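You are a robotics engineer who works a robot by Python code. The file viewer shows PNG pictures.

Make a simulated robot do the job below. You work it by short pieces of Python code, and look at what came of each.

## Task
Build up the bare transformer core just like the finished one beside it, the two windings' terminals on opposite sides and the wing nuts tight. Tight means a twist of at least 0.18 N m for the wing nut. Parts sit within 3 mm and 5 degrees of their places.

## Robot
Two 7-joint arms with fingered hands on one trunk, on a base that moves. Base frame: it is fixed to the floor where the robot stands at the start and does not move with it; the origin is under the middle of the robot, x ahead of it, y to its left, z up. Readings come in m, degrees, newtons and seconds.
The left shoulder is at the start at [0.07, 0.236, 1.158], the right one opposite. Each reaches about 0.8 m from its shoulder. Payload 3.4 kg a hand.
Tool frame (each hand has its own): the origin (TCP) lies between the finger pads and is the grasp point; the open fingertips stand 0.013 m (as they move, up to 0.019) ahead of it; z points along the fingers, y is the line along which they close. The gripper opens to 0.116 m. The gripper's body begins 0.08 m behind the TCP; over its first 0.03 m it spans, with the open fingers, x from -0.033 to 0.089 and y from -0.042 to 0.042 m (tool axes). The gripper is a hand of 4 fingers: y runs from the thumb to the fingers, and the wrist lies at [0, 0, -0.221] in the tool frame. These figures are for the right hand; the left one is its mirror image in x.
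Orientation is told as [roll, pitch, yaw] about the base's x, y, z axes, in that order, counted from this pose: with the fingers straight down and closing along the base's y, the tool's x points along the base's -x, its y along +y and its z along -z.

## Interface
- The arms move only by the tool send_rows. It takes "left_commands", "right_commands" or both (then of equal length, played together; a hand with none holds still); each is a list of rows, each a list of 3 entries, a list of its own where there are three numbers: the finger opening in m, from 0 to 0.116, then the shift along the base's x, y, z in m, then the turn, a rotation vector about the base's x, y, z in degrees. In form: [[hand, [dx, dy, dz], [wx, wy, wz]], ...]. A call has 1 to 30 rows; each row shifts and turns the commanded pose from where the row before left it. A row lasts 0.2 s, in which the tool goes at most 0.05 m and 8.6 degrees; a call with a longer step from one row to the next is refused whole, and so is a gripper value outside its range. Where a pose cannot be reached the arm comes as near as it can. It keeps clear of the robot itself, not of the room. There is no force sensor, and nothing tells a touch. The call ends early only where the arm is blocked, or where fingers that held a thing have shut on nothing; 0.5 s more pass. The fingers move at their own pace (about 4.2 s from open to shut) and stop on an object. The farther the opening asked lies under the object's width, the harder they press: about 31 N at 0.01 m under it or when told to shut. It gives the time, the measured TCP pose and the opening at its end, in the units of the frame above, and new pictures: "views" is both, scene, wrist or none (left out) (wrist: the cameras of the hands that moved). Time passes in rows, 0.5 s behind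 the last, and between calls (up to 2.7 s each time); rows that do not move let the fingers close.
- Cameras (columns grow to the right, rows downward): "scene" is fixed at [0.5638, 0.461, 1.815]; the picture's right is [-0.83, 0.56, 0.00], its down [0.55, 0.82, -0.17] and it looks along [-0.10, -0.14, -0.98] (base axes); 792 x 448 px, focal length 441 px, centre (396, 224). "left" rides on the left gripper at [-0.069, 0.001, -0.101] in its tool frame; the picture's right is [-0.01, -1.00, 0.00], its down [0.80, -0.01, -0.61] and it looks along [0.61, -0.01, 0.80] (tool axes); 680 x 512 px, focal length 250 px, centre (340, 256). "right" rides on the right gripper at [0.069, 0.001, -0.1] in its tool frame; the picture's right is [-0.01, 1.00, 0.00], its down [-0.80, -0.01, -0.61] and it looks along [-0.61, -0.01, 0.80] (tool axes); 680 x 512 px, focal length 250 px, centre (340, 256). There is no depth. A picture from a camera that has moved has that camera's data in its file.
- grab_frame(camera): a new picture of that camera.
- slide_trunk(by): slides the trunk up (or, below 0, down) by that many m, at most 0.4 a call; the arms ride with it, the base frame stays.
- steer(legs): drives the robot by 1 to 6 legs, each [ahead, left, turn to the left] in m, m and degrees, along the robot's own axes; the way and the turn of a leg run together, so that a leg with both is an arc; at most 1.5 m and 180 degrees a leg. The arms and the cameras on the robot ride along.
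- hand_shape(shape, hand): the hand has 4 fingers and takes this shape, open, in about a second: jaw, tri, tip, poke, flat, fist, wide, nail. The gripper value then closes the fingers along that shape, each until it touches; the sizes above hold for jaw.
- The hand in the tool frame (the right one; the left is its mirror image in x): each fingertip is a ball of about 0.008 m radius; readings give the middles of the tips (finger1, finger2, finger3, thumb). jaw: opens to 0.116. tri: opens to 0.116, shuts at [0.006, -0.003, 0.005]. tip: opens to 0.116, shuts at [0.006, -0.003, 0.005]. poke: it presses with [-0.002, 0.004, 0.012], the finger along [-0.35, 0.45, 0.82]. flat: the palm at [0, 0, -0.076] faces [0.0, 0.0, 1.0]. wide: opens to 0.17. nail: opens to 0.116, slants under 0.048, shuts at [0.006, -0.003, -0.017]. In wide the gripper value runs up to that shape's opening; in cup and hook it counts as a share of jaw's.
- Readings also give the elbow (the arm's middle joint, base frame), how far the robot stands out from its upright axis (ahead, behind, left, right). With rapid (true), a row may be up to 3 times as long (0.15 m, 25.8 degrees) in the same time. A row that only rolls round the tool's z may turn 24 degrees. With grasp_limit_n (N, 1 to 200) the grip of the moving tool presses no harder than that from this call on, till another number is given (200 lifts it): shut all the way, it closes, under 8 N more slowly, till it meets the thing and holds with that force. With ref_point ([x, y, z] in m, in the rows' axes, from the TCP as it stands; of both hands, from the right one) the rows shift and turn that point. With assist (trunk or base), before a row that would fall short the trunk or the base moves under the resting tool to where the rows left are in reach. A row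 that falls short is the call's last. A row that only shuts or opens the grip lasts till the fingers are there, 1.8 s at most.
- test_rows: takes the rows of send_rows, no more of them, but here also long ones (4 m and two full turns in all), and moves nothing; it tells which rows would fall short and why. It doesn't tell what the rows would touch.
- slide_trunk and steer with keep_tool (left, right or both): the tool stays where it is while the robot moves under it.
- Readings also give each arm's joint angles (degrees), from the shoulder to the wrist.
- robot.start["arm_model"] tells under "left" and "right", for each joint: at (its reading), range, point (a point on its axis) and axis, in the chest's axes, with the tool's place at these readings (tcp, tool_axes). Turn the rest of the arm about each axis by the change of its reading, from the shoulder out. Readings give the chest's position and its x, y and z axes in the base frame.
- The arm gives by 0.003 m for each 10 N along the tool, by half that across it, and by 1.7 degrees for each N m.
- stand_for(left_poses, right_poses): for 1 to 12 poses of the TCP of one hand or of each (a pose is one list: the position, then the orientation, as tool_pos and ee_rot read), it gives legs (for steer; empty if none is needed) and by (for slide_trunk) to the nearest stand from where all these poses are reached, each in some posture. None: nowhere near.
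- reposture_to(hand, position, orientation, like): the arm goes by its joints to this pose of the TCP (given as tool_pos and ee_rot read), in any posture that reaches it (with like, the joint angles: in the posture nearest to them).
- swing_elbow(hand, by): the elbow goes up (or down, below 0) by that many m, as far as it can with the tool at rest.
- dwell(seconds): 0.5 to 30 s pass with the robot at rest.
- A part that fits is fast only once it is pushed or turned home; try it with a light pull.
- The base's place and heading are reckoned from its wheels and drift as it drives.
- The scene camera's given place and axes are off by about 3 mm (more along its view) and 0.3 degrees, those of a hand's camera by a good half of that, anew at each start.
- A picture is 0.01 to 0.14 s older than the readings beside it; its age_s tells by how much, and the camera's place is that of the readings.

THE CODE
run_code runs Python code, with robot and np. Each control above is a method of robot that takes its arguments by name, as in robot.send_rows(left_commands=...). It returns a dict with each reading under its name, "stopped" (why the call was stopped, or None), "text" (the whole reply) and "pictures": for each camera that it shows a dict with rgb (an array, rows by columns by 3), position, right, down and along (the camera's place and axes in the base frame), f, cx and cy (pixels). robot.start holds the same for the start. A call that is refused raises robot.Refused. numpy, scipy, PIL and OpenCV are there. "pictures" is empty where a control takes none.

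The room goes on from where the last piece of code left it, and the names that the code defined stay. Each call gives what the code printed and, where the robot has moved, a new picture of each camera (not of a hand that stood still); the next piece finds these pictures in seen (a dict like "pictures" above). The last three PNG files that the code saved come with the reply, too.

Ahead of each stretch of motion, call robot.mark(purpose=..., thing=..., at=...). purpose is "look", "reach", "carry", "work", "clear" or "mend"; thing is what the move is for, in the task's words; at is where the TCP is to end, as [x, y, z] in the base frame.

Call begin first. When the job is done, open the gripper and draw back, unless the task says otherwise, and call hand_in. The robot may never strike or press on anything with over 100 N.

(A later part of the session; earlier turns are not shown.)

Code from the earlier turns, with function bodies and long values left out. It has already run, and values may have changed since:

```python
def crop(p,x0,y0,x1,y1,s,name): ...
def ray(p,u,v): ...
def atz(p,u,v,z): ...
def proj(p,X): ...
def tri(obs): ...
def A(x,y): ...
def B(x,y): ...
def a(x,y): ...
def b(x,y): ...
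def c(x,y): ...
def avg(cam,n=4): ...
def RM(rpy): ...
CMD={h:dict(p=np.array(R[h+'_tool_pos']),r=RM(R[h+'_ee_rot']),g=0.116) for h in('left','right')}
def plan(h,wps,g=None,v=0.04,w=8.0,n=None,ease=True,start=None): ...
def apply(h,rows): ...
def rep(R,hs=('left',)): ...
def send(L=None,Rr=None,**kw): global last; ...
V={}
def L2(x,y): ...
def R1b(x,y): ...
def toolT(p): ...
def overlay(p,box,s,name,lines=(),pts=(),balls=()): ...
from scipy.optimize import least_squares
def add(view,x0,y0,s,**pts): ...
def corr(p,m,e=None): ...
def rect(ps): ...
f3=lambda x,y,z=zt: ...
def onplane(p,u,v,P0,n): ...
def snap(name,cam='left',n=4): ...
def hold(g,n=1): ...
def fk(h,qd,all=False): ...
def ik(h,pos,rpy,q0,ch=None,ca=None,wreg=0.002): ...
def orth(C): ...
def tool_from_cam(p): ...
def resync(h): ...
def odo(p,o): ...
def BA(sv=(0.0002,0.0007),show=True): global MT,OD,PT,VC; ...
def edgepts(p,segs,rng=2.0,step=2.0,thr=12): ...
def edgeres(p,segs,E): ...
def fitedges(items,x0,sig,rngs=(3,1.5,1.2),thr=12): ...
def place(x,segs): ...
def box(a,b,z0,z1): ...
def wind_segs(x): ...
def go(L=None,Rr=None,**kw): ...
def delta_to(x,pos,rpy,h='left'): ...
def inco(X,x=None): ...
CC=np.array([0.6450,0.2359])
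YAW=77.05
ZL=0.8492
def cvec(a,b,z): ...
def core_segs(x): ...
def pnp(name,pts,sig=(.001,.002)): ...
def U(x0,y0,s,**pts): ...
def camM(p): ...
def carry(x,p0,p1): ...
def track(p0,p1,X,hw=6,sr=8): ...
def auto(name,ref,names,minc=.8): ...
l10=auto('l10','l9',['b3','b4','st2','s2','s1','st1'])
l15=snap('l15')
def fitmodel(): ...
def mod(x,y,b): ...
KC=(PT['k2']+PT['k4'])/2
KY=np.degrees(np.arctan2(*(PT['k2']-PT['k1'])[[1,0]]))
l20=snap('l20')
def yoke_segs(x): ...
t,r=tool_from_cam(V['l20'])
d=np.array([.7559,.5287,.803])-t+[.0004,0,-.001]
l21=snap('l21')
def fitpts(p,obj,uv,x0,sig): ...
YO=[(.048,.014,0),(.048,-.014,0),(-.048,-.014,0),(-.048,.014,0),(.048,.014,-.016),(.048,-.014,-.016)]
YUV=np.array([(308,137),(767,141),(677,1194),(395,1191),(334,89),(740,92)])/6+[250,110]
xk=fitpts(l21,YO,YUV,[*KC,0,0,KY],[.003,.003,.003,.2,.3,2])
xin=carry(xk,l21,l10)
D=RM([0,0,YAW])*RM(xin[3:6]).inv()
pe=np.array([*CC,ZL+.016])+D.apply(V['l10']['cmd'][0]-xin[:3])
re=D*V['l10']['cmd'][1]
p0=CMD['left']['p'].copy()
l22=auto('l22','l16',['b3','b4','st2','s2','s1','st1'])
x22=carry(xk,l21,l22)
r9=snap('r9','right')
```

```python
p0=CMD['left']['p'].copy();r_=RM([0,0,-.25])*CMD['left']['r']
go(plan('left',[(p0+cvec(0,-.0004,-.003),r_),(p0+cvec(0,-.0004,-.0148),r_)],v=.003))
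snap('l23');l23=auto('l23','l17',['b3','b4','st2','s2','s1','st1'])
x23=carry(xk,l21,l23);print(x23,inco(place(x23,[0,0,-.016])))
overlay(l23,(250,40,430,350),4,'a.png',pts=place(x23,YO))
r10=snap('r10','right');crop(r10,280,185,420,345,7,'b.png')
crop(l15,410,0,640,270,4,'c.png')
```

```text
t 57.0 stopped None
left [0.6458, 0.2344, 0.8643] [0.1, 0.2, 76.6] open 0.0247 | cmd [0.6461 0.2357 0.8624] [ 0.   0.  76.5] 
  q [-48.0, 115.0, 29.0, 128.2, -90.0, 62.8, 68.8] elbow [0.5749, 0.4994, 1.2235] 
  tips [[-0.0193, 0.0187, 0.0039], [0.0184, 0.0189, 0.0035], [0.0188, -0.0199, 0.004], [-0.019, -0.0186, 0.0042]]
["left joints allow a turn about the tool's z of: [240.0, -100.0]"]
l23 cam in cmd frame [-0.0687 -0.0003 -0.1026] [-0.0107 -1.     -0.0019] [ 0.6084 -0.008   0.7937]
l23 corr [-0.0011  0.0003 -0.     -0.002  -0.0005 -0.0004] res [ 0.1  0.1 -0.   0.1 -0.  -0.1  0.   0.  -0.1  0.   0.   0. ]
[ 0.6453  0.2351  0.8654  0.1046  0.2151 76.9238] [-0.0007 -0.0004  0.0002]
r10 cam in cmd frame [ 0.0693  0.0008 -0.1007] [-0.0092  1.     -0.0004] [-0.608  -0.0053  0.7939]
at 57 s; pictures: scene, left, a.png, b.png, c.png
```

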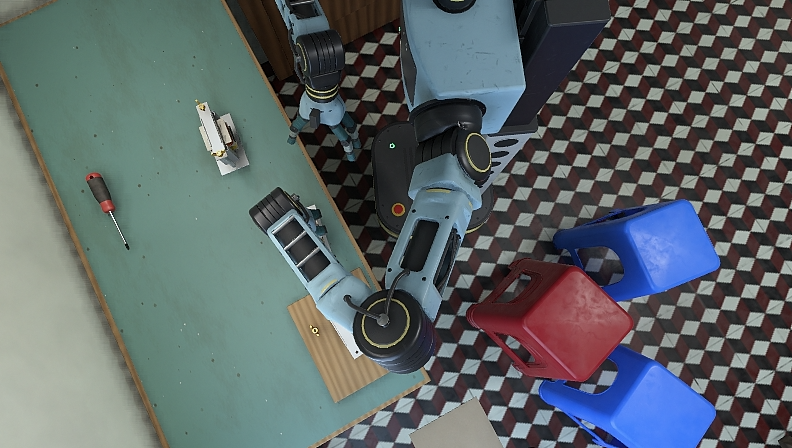

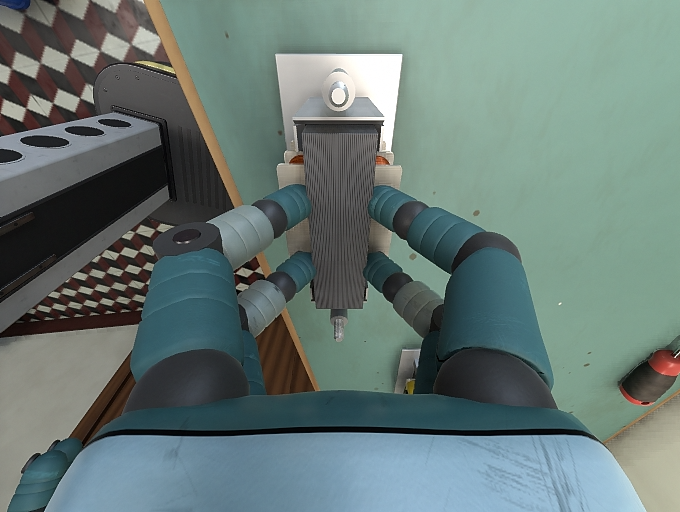

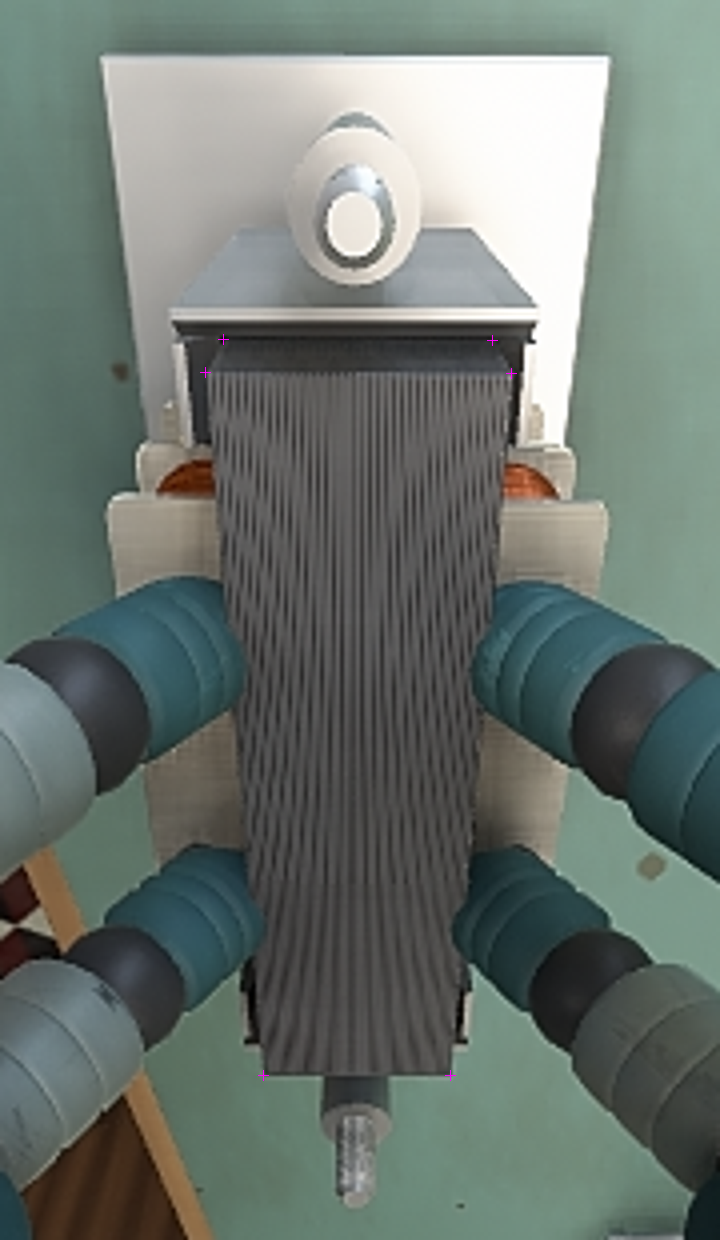

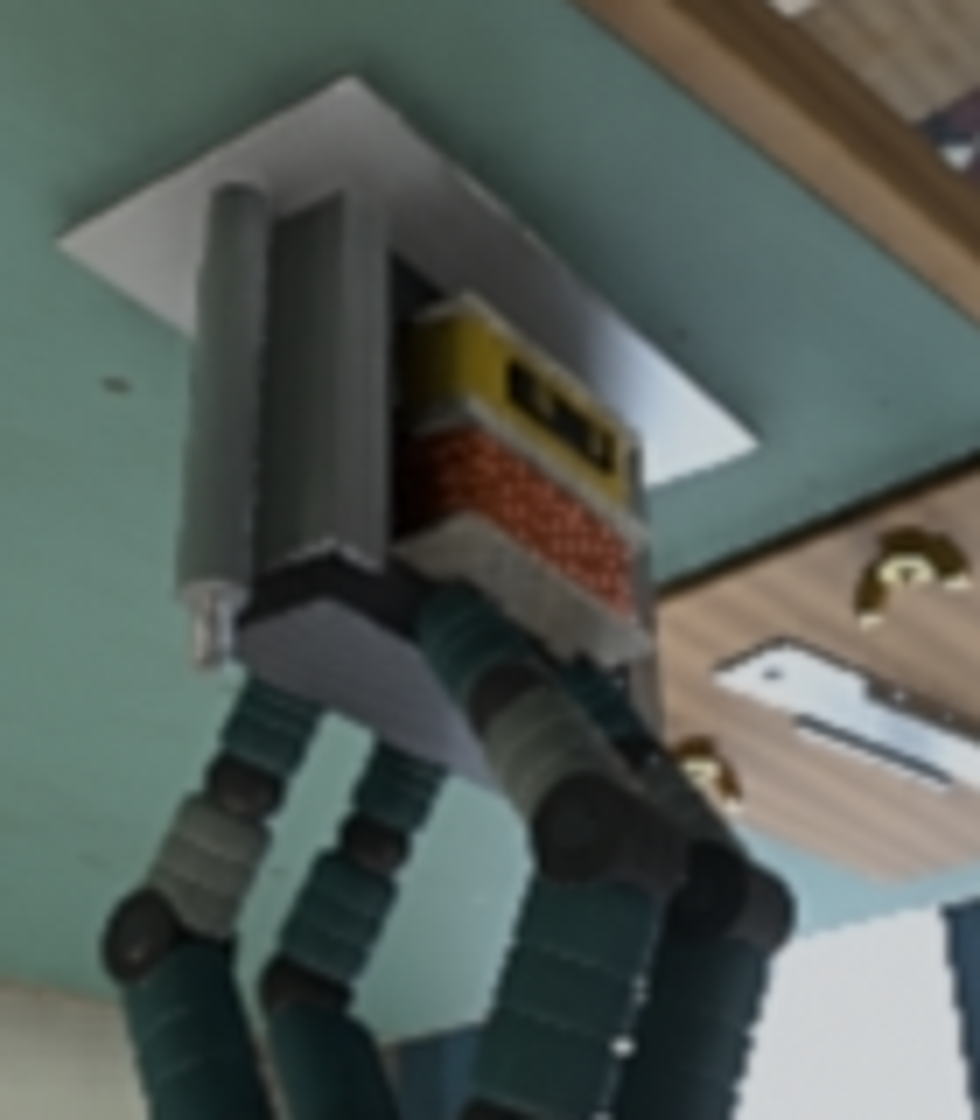

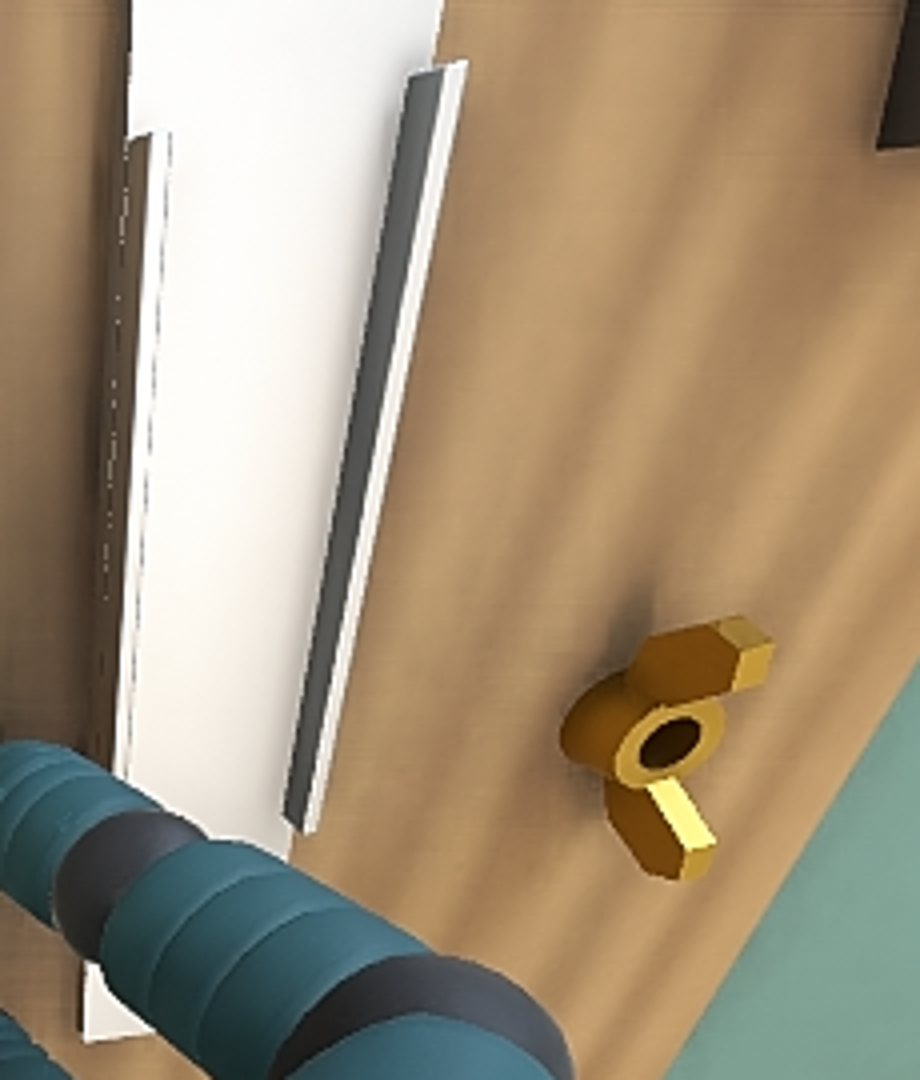

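```python
HC=(PT['h1']+PT['h2'])/2;HY=np.degrees(np.arctan2(*(PT['h2']-PT['h1'])[[1,0]]));print(HC,HY)
robot.mark(purpose='clear',thing='yoke of the core',at=[CC[0],CC[1],0.905])
p0=CMD['left']['p'].copy()
go(hold(0.04,1)+plan('left',[(p0+cvec(0,0,.022),None),(p0+cvec(.02,0,.044),None)],g=0.04,v=.018))
snap('l24');l24=auto('l24','l19',['b3','b4','st2','s2','s1','st1'])
robot.mark(purpose='reach',thing='clamp bar',at=[HC[0],HC[1],0.801])
go(plan('left',[([.685,.40,.89],[0,0,87]),([HC[0],HC[1]-.005,.86],[0,0,HY]),([HC[0],HC[1],.826],[0,0,HY])],v=[.04,.03,.015]))
l25=snap('l25');crop(l25,240,70,440,340,5,'a.png')
crop(l24,265,70,415,330,5,'c.png')
```

```text
[0.6935 0.4557 0.7926] 89.70706413174034
t 59.1 stopped None
left [0.6494, 0.2536, 0.9078] [0.0, 0.4, 76.5] open 0.0413 | cmd [0.6506 0.2552 0.9064] [ 0.   0.  76.5] 
  q [-36.7, 105.9, 27.2, 130.5, -86.9, 73.4, 63.1] elbow [0.552, 0.5336, 1.213] 
  tips [[-0.0184, 0.0281, 0.004], [0.0193, 0.0283, 0.0039], [0.0191, -0.0281, 0.0053], [-0.019, -0.0278, 0.0039]]
["left joints allow a turn about the tool's z of: [230.0, -110.0]"]
l24 cam in cmd frame [-0.0679 -0.0002 -0.101 ] [-0.0076 -1.     -0.0013] [ 0.612  -0.0057  0.7909]
l24 corr [-0.0013 -0.0008  0.0011 -0.0008  0.0008 -0.0021] res [ 0.1  0.1 -0.1 -0.3 -0.  -0.1 -0.   0.1  0.1  0.2 -0.  -0.1]
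t 61.6 stopped None
left [0.694, 0.454, 0.8262] [-0.2, 0.0, 89.6] open 0.0413 | cmd [0.6935 0.4557 0.826 ] [ 0.   0.  89.7] 
  q [-40.8, 56.7, 38.7, 114.3, -115.4, 93.7, 29.5] elbow [0.4134, 0.5833, 1.041] 
  tips [[-0.0184, 0.0281, 0.004], [0.0193, 0.0283, 0.0039], [0.0191, -0.0281, 0.0053], [-0.019, -0.0278, 0.0039]]
["left joints allow a turn about the tool's z of: [200.0, -160.0]"]
l25 cam in cmd frame [-0.0668 -0.0013 -0.1014] [-0.0084 -1.     -0.0005] [ 0.6047 -0.0055  0.7964]
at 62 s; pictures: scene, left, a.png, c.png
```

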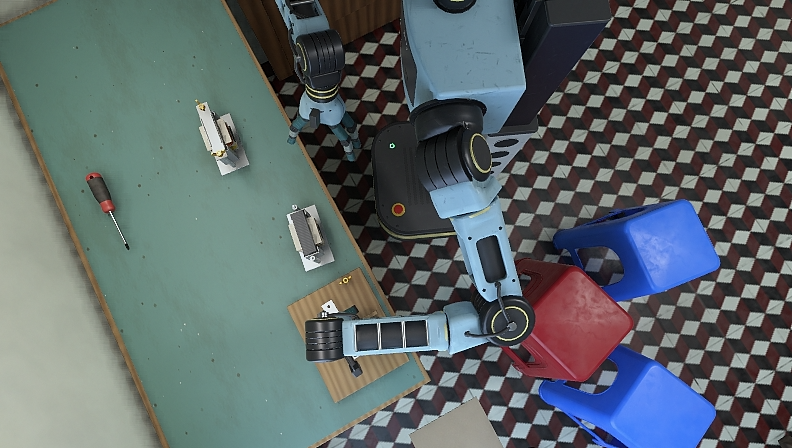

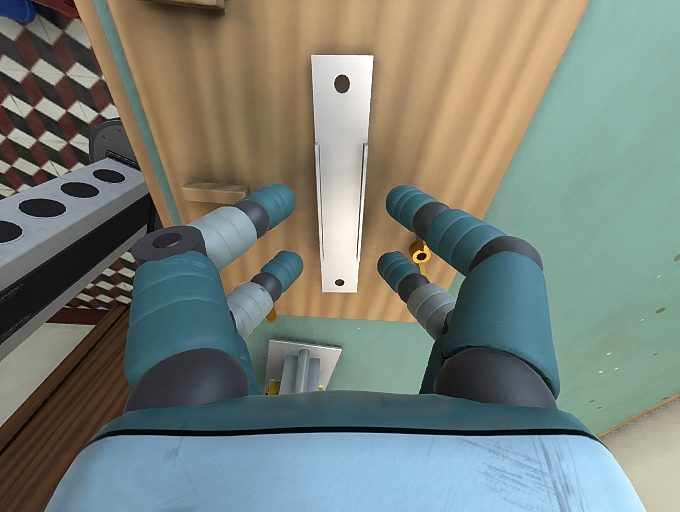

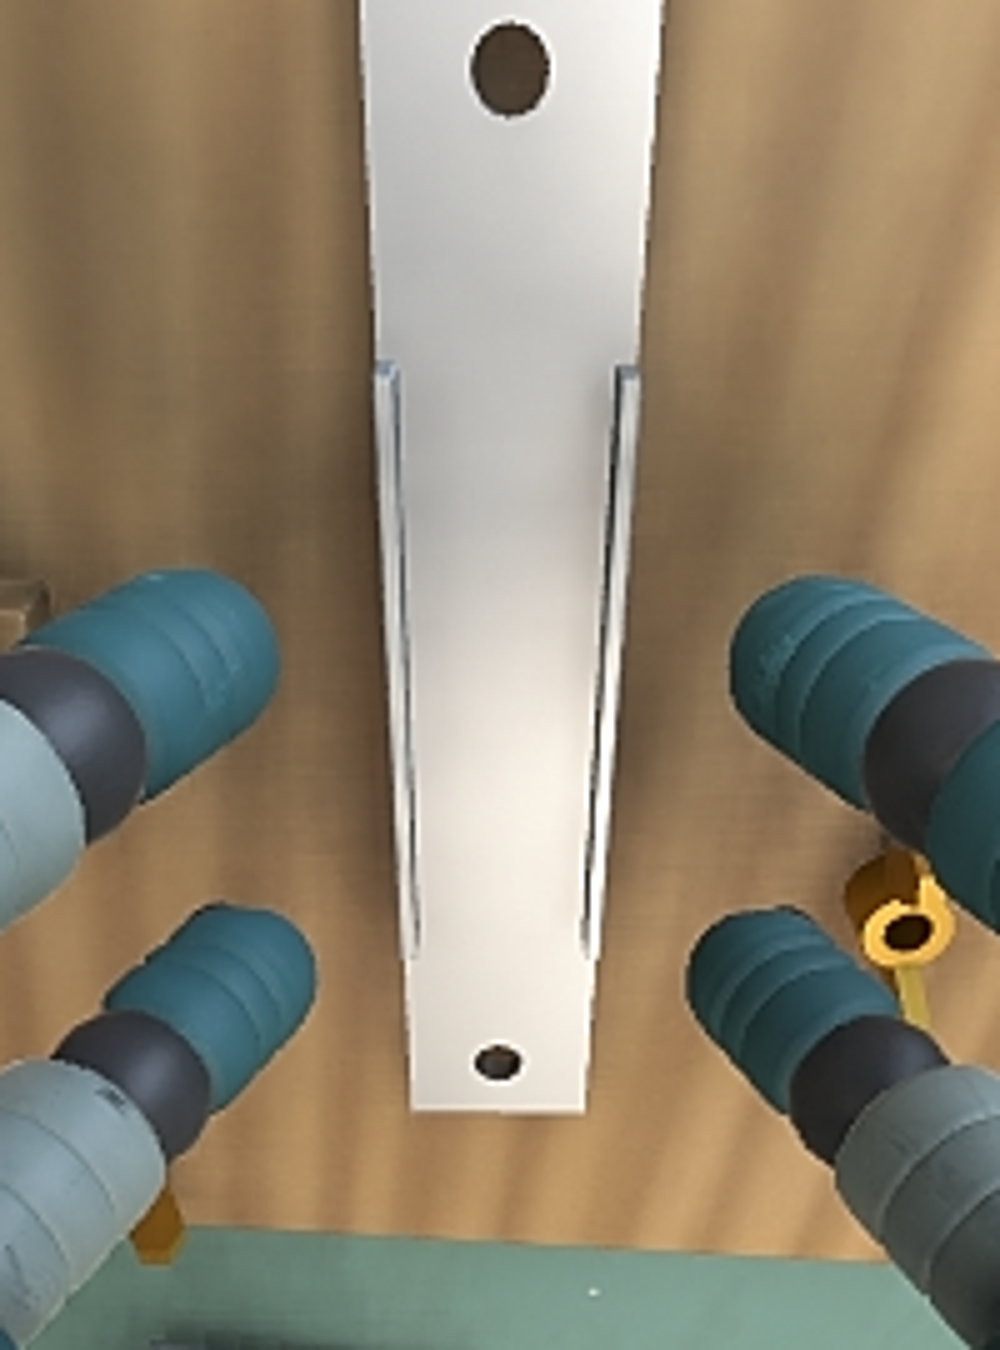

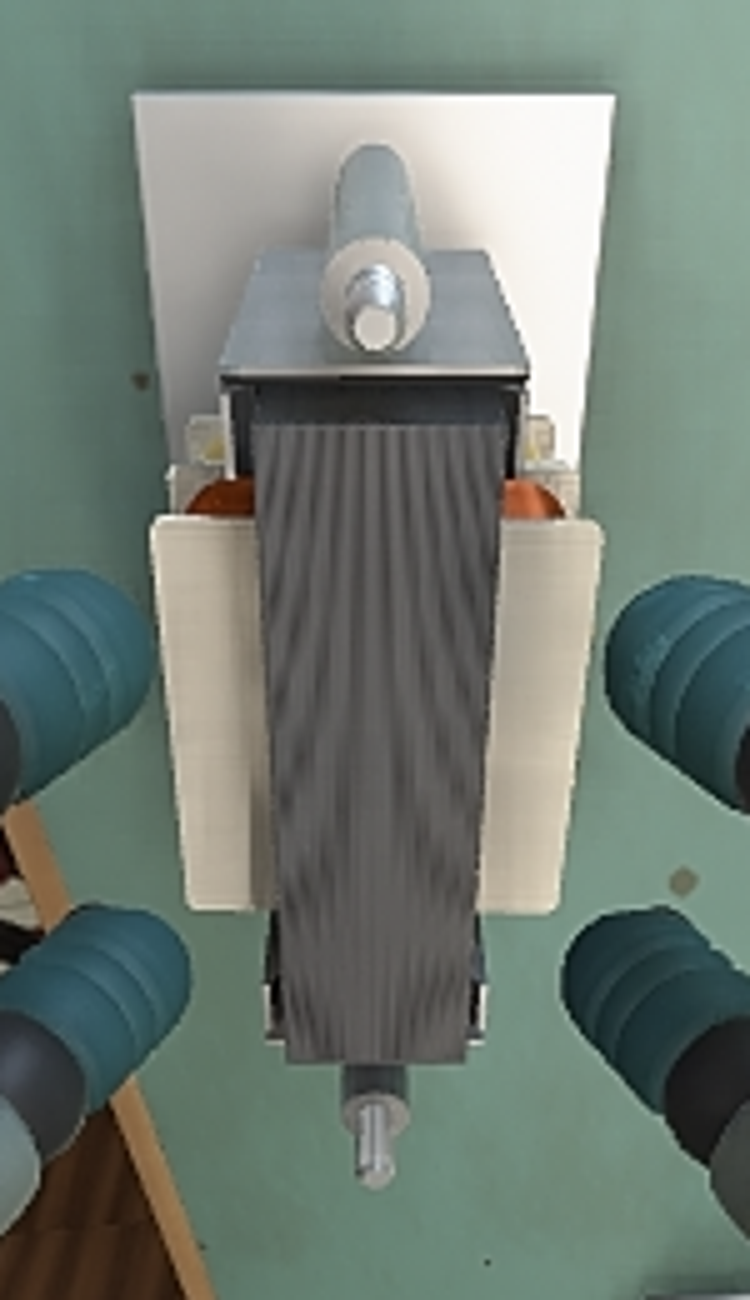

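```python
def blob(p,u,v,r,dark=True):
    g=p['rgb'].astype(float).mean(2);y0,y1,x0,x1=int(v-r),int(v+r)+1,int(u-r),int(u+r)+1;s=g[y0:y1,x0:x1]
    lo,hi=np.percentile(s,8),np.percentile(s,85);w=np.clip(((lo+hi)/2-s)/((hi-lo)*.5)+.5,0,1)
    Y,X=np.mgrid[y0:y1,x0:x1]+.5;w*=((X-u)**2+(Y-v)**2<r*r);return np.array([(w*X).sum(),(w*Y).sum()])/w.sum()
u2=blob(l25,342,83.8,13);u1=blob(l25,339.6,282.4,7.5);print(u1,u2)
o=l25['position'];a1,a2=atz(l25,*u1,.792),atz(l25,*u2,.792);k=.12/np.linalg.norm(a2-a1);a1,a2=o+(a1-o)*k,o+(a2-o)*k;print(a1,a2)
f5=lambda x,y,z=a1[2]:atz(l25,240+x/5,70+y/5,z)
print('hole',np.linalg.norm(f5(470,69)-f5(550,69)),'width',np.linalg.norm(f5(411,1110)-f5(584,1111)),'end',f5(498,1110)-a1)
print('stud dia',np.linalg.norm(atz(l23,250+314/4,40+218/4,.877)-atz(l23,250+395/4,40+218/4,.877)))
t,r=tool_from_cam(V['l25']);d=(a1+a2)/2-t+[.0005,0,-.003+.0122];print(t,d)
assert np.abs(d[:2]).max()<.003 and abs(d[2]+.0255)<.0025
go(plan('left',[(CMD['left']['p']+d,None)],v=.007)+hold(.01,2),grasp_limit_n=9)
l26=snap('l26');crop(l26,240,70,440,340,5,'a.png')
```

```text
[339.6262 282.6202] [342.0437  83.9863]
[0.6949 0.3952 0.7929] [0.6958 0.5152 0.7929]
hole 0.007095171601577787 width 0.026145848431198347 end [ 0.     -0.0096  0.    ]
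stud dia 0.0060208477679468495
[0.6955 0.4542 0.8265] [ 0.0003  0.001  -0.0244]
t 64.3 stopped None
left [0.6952, 0.4558, 0.8028] [-0.2, 0.0, 89.6] open 0.0252 | cmd [0.6939 0.4567 0.8016] [ 0.   0.  89.7] 
  q [-40.5, 56.5, 34.8, 111.9, -117.2, 89.7, 28.9] elbow [0.4141, 0.5817, 1.0357] 
  tips [[-0.0185, 0.0187, 0.0038], [0.0187, 0.0185, 0.0039], [0.0189, -0.0187, 0.0045], [-0.0197, -0.0191, 0.0048]]
["left joints allow a turn about the tool's z of: [200.0, -160.0]"]
l26 cam in cmd frame [-0.0687 -0.0001 -0.0998] [-0.0066 -1.     -0.0026] [ 0.6062 -0.0061  0.7953]
at 64 s; pictures: scene, left, a.png
```

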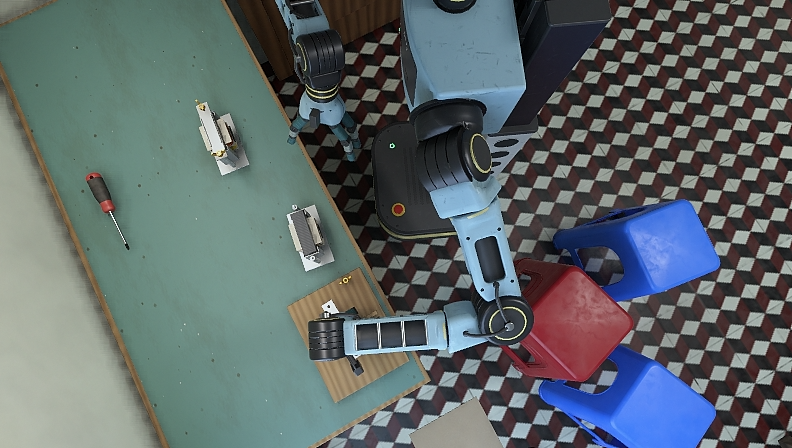

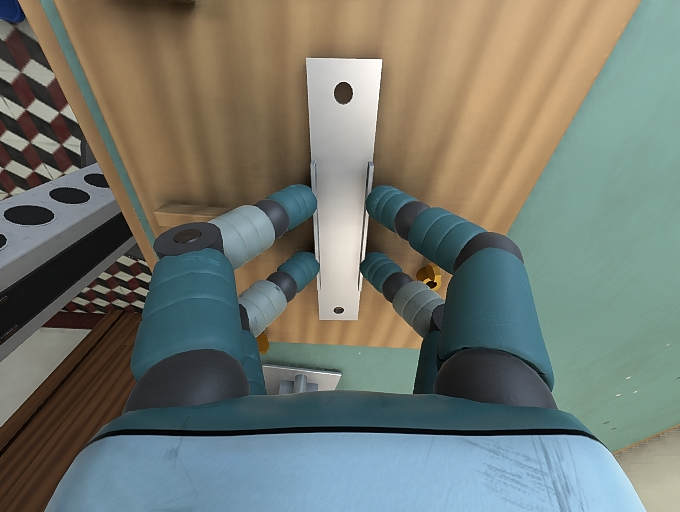

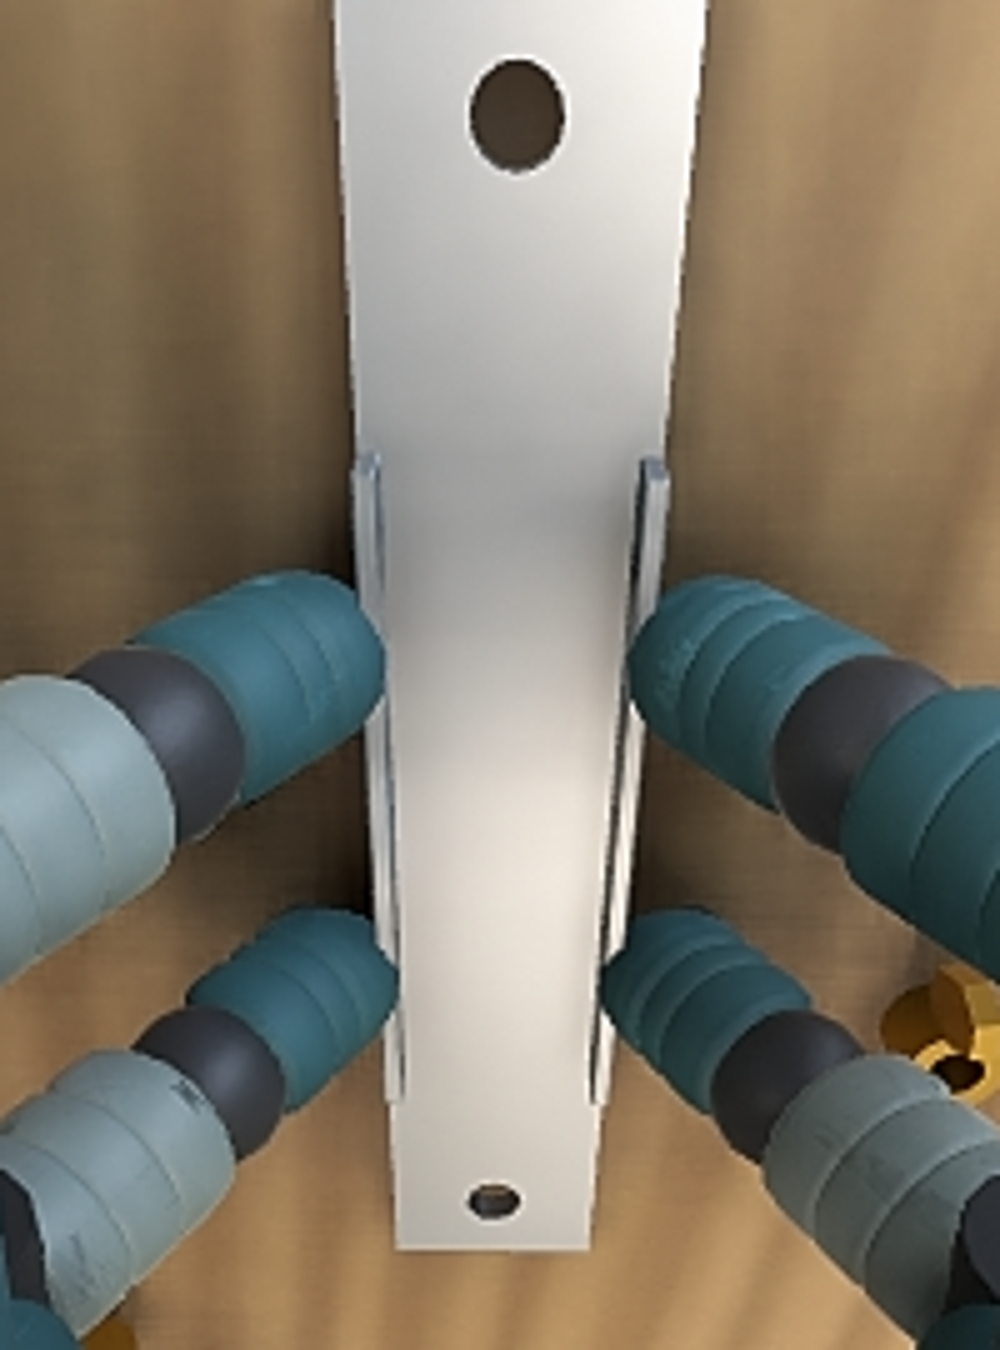

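```python
def plate_segs(x):
    a,b=.0696,.01305
    S_=[[(-a,-.011,0),(-a,.011,0)],[(a,-.011,0),(a,.011,0)]]+[[(u,s*b,0),(w,s*b,0)] for s in(1,-1) for u,w in((.067,.04),(-.05,-.068))]
    return place(x,S_)
xp=fitedges([(l26,plate_segs)],[*(a1+a2)/2,0,0,89.6],[.003,.003,.003,.1,.3,2],rngs=(5,2,1.2));print(xp,tool_from_cam(V['l26'])[0])
print(proj(l26,place(xp,[(.06,0,0),(-.06,0,0)])),blob(l26,343.6,93.2,15),blob(l26,338.8,310.2,8))
xin=carry(xp,l26,l10);print('would sit at',xin[:6])
D=RM([0,0,YAW])*RM(xin[3:6]).inv();pe=np.array([*CC,ZL+.019])+D.apply(V['l10']['cmd'][0]-xin[:3]);re=D*V['l10']['cmd'][1];print(pe,re.as_euler('xyz',degrees=True))
assert abs(pe[2]-.876)<.003 and np.degrees(D.magnitude())<1
robot.mark(purpose='carry',thing='clamp bar',at=pe.tolist())
p0=CMD['left']['p'].copy()
go(plan('left',[(p0+[0,0,.025],None),([.688,.425,.885],[0,0,88]),([.672,.36,.912],[0,0,83]),(pe+cvec(.008,0,.032),re),(pe+[0,0,.0165],re)],v=[.01,.03,.03,.03,.007]))
snap('l27');l27=auto('l27','l22',['b3','b4','s2','s1','sw','s3'])
x27=fitedges([(l27,plate_segs)],carry(xp,l26,l27),[.003,.003,.003,.1,.3,2],rngs=(2,1.2));print(x27,inco(place(x27,[(.06,0,-.003),(-.06,0,-.003)])),inco(place(carry(xp,l26,l27),[(.06,0,-.003),(-.06,0,-.003)])))
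overlay(l27,(250,40,430,350),4,'a.png',lines=plate_segs(x27),pts=[PT['st1'],PT['st2']])
r11=snap('r11','right');crop(r11,280,185,420,345,7,'b.png')
```

```text
n [147] rms [0.18]
[ 0.6945  0.4566  0.7926  0.0064 -0.1039 89.06  ] [0.6947 0.4569 0.8006]
[[343.5162  92.0465]
 [338.7328 310.6105]] [343.4267  93.1899] [338.7776 310.3887]
would sit at [ 0.6453  0.2357  0.8646  0.0684 -0.2236 76.4671]
[0.6452 0.2359 0.8755] [ 0.0258  0.048  77.5906]
t 67.7 stopped None
left [0.6453, 0.2344, 0.8936] [0.1, 0.2, 77.3] open 0.0252 | cmd [0.6452 0.2359 0.892 ] [ 0.   0.  77.6] 
  q [-41.5, 114.0, 28.1, 129.7, -85.8, 66.5, 68.2] elbow [0.5691, 0.5044, 1.2347] 
  tips [[-0.0185, 0.0187, 0.0038], [0.0187, 0.0185, 0.0039], [0.0189, -0.0187, 0.0045], [-0.0197, -0.0191, 0.0048]]
["left joints allow a turn about the tool's z of: [240.0, -100.0]"]
l27 cam in cmd frame [-0.0663 -0.0003 -0.1023] [-0.0058 -0.9999  0.002 ] [ 0.6088 -0.0019  0.7933]
l27 corr [ 0.0007 -0.0011  0.0005 -0.0065 -0.0102  0.0175] res [-3.3 -2.4 -1.7 -5.5 -1.9 -1.5 -4.1 -2.   5.7  3.1  4.2  7. ]
 n [112] rms [0.2]
[ 0.6444  0.2331  0.8851  0.1476  0.5082 75.7724] [[ 0.0571 -0.0014  0.0323]
 [-0.0629  0.0013  0.0334]] [[ 0.057  -0.0014  0.0324]
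 [-0.0629  0.0013  0.0334]]
r11 cam in cmd frame [ 0.0694  0.0005 -0.1007] [-0.0096  0.9999 -0.0006] [-0.6081 -0.0054  0.7939]
at 68 s; pictures: scene, left, a.png, b.png
```

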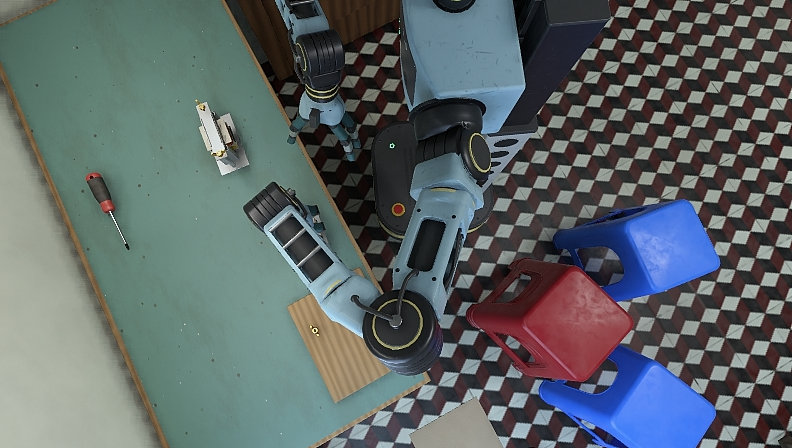

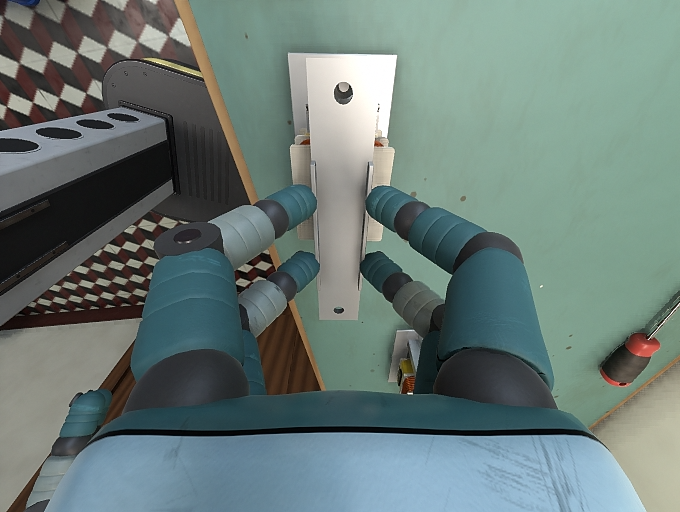

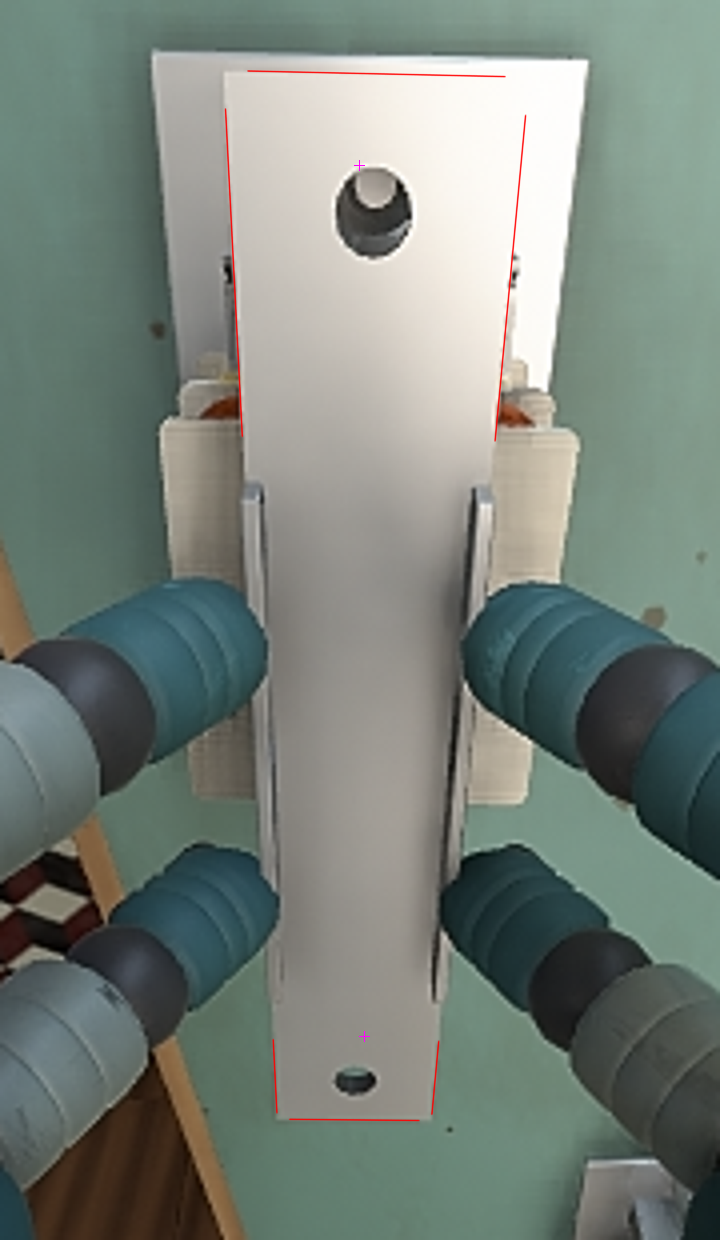

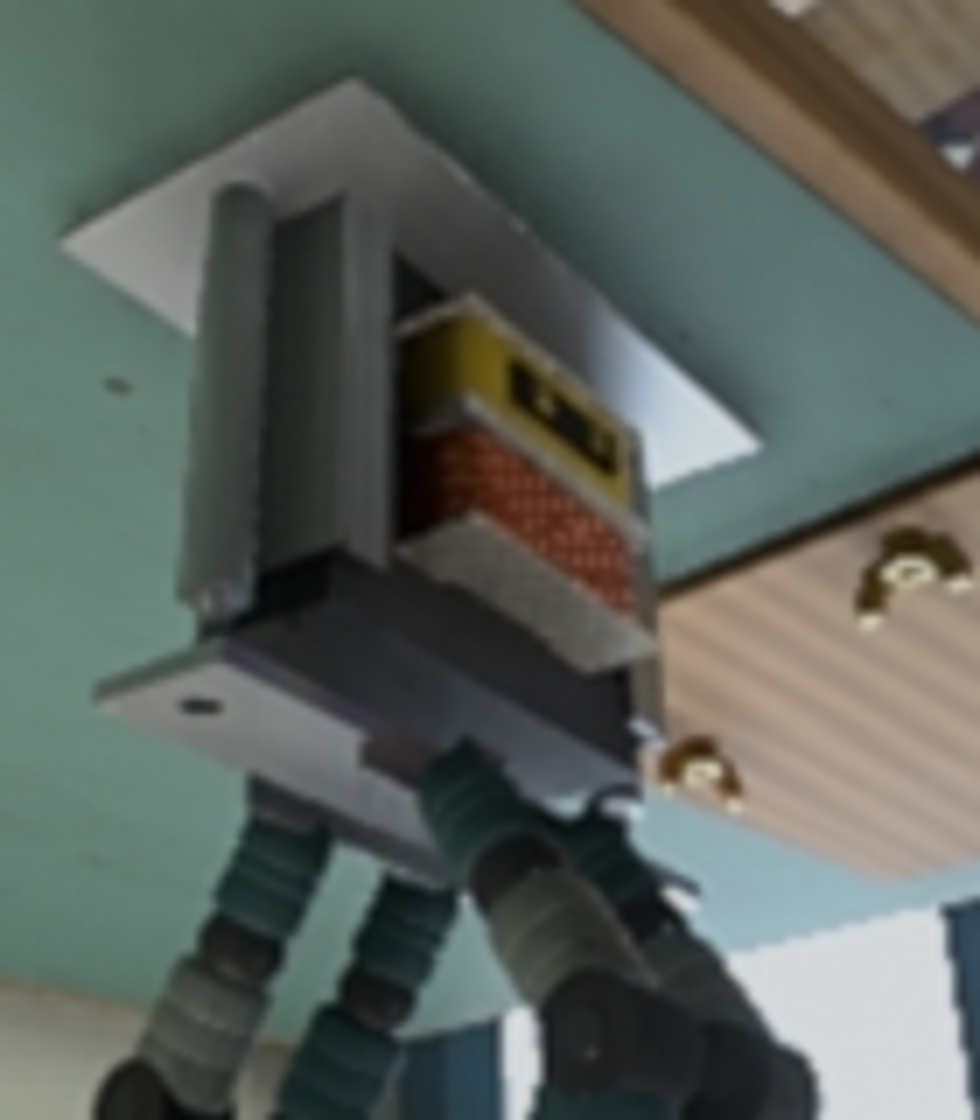

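```python
PT['sd']=atz(l22,*blob(l22,250+455/4,40+1170/4,3),.7806);PT['sw2']=atz(l22,549.5,296.5,.7806)
l27=auto('l27','l22',['b3','b4','s2','s1','s6','sd','sw2'])
x27=carry(xp,l26,l27);print(x27,inco(place(x27,[(.06,0,-.003),(-.06,0,-.003)])))
def circ(c,r,n=40): a_=np.linspace(0,2*np.pi,n);return np.array(c)+r*np.c_[np.cos(a_),np.sin(a_),0*a_]
overlay(l27,(300,50,390,130),12,'a.png',lines=[circ(PT['st2'],.002),circ(PT['st2']-[0,0,.001],.003),circ(place(x27,(.06,0,0)),.00355)])
r11c=dict(VC['r4']);r11c['rgb']=r11['rgb']
overlay(r11c,(285,250,395,325),11,'b.png',lines=list(place(x27,box(.0696,.013,0,-.003)))+[circ(place(x27,(-.06,0,0)),.00355)])
```

```text
skip sd 0.61
l27 corr [-0.0005 -0.0005 -0.0011  0.0002 -0.0002  0.001 ] res [ 0.1  0.2 -0.1 -0.2 -0.1 -0.1  0.  -0.1 -0.   0.1 -0.   0.1]
[ 0.6446  0.2343  0.8863  0.2693  0.125  76.8431] [[ 0.0584 -0.0002  0.034 ]
 [-0.0616  0.0003  0.0342]]
at 68 s; pictures: a.png, b.png
```

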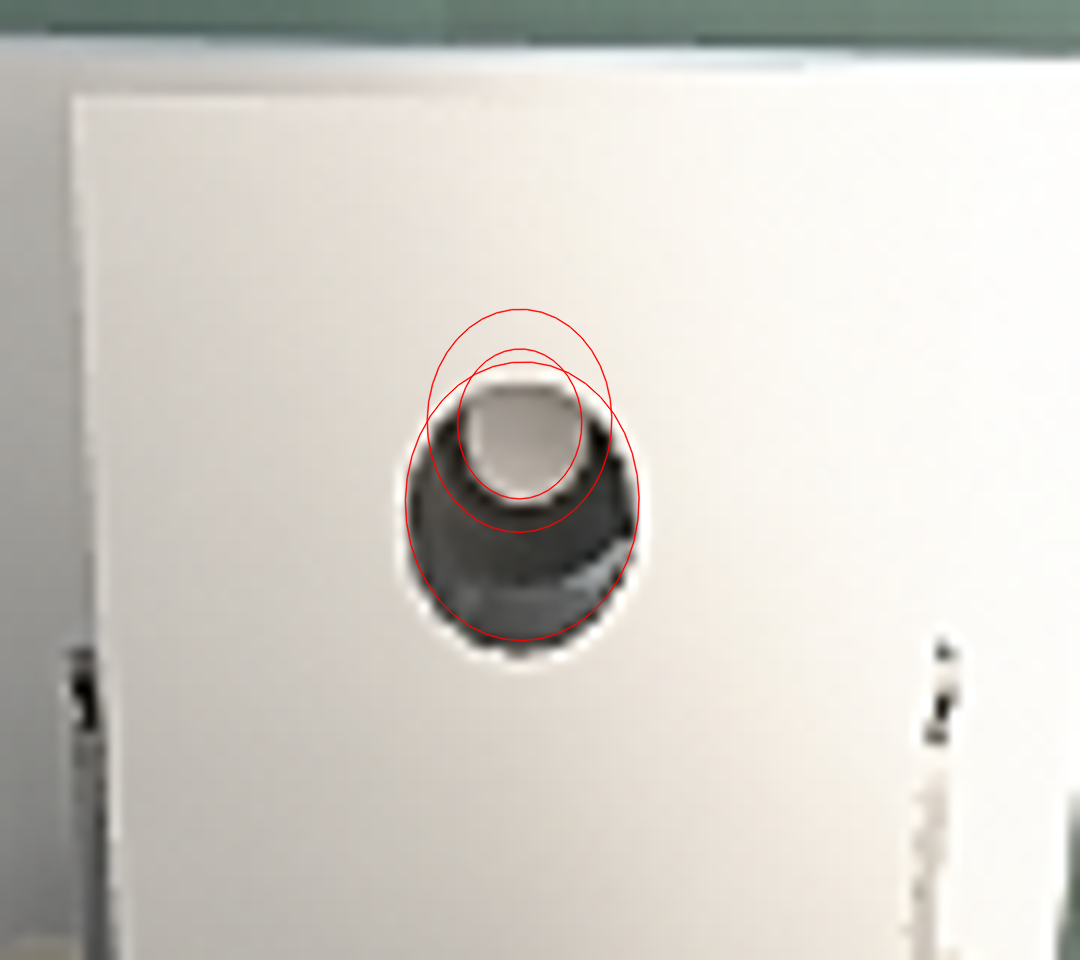

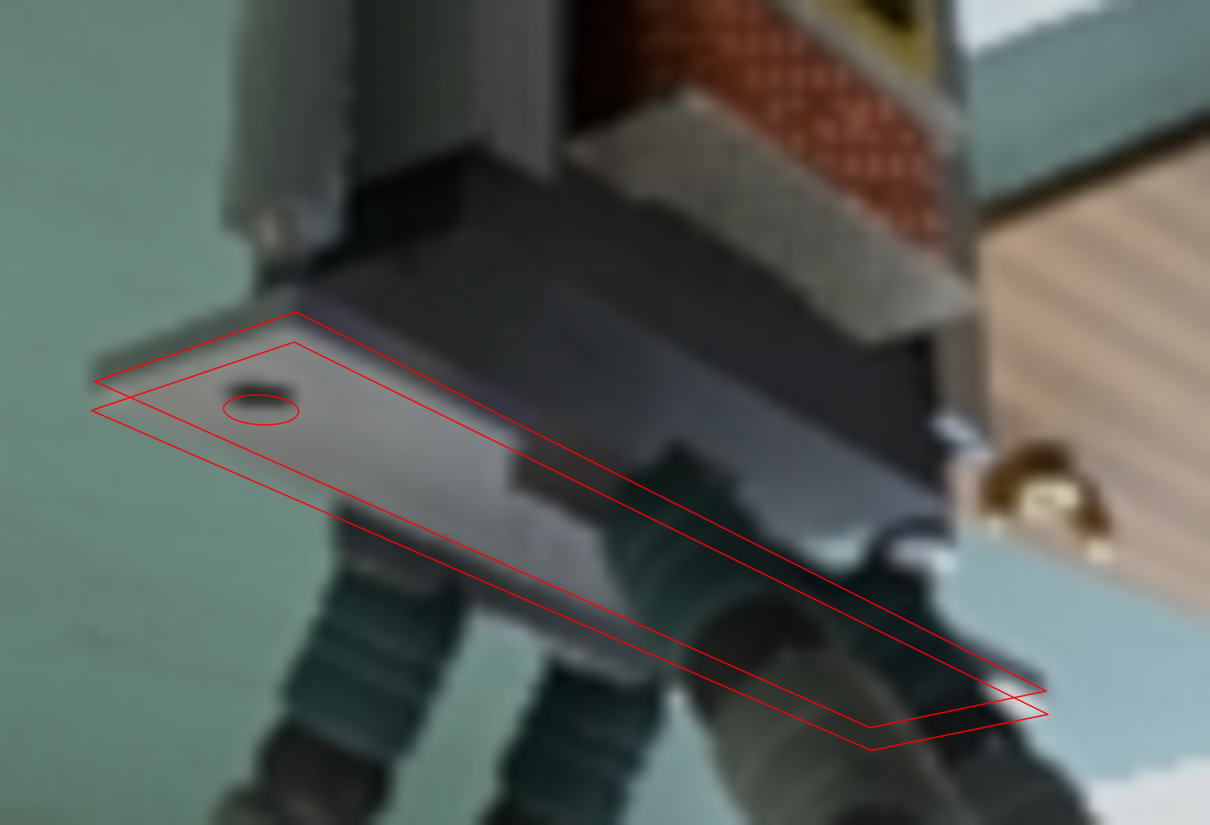

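```python
p0=CMD['left']['p'].copy();r_=RM([0,0,.2])*CMD['left']['r']
go(plan('left',[(p0+cvec(.0017,0,-.0028),r_)],v=.002))
snap('l28');l28=auto('l28','l22',['b3','b4','s2','s1','s6','sw2'])
x28=carry(xp,l26,l28);print(x28,inco(place(x28,[(.0597,0,-.003),(-.0603,0,-.003)])))
overlay(l28,(300,50,390,130),10,'a.png',lines=[circ(PT['st2'],.002)]);crop(l28,310,285,370,330,14,'b.png')
```

```text
t 68.5 stopped None
left [0.6462, 0.2351, 0.8889] [0.0, 0.3, 77.8] open 0.0252 | cmd [0.6456 0.2376 0.8892] [ 0.   0.  77.8] 
  q [-41.8, 113.8, 27.7, 129.4, -86.2, 66.1, 68.3] elbow [0.569, 0.5058, 1.2318] 
  tips [[-0.0185, 0.0187, 0.0038], [0.0187, 0.0185, 0.0039], [0.0189, -0.0187, 0.0045], [-0.0197, -0.0191, 0.0048]]
["left joints allow a turn about the tool's z of: [240.0, -110.0]"]
l28 cam in cmd frame [-0.0675 -0.0007 -0.1001] [-0.0085 -1.      0.0018] [ 0.6109 -0.0038  0.7917]
l28 corr [-0.0007  0.0006 -0.0011  0.     -0.0008 -0.0001] res [-0.  -0.   0.  -0.1 -0.   0.2 -0.  -0.  -0.   0.1 -0.  -0. ]
[ 0.6453  0.2359  0.8822  0.3215  0.2918 77.2272] [[ 0.0598 -0.0001  0.0297]
 [-0.0602 -0.0004  0.0303]]
at 69 s; pictures: scene, left, a.png, b.png
```

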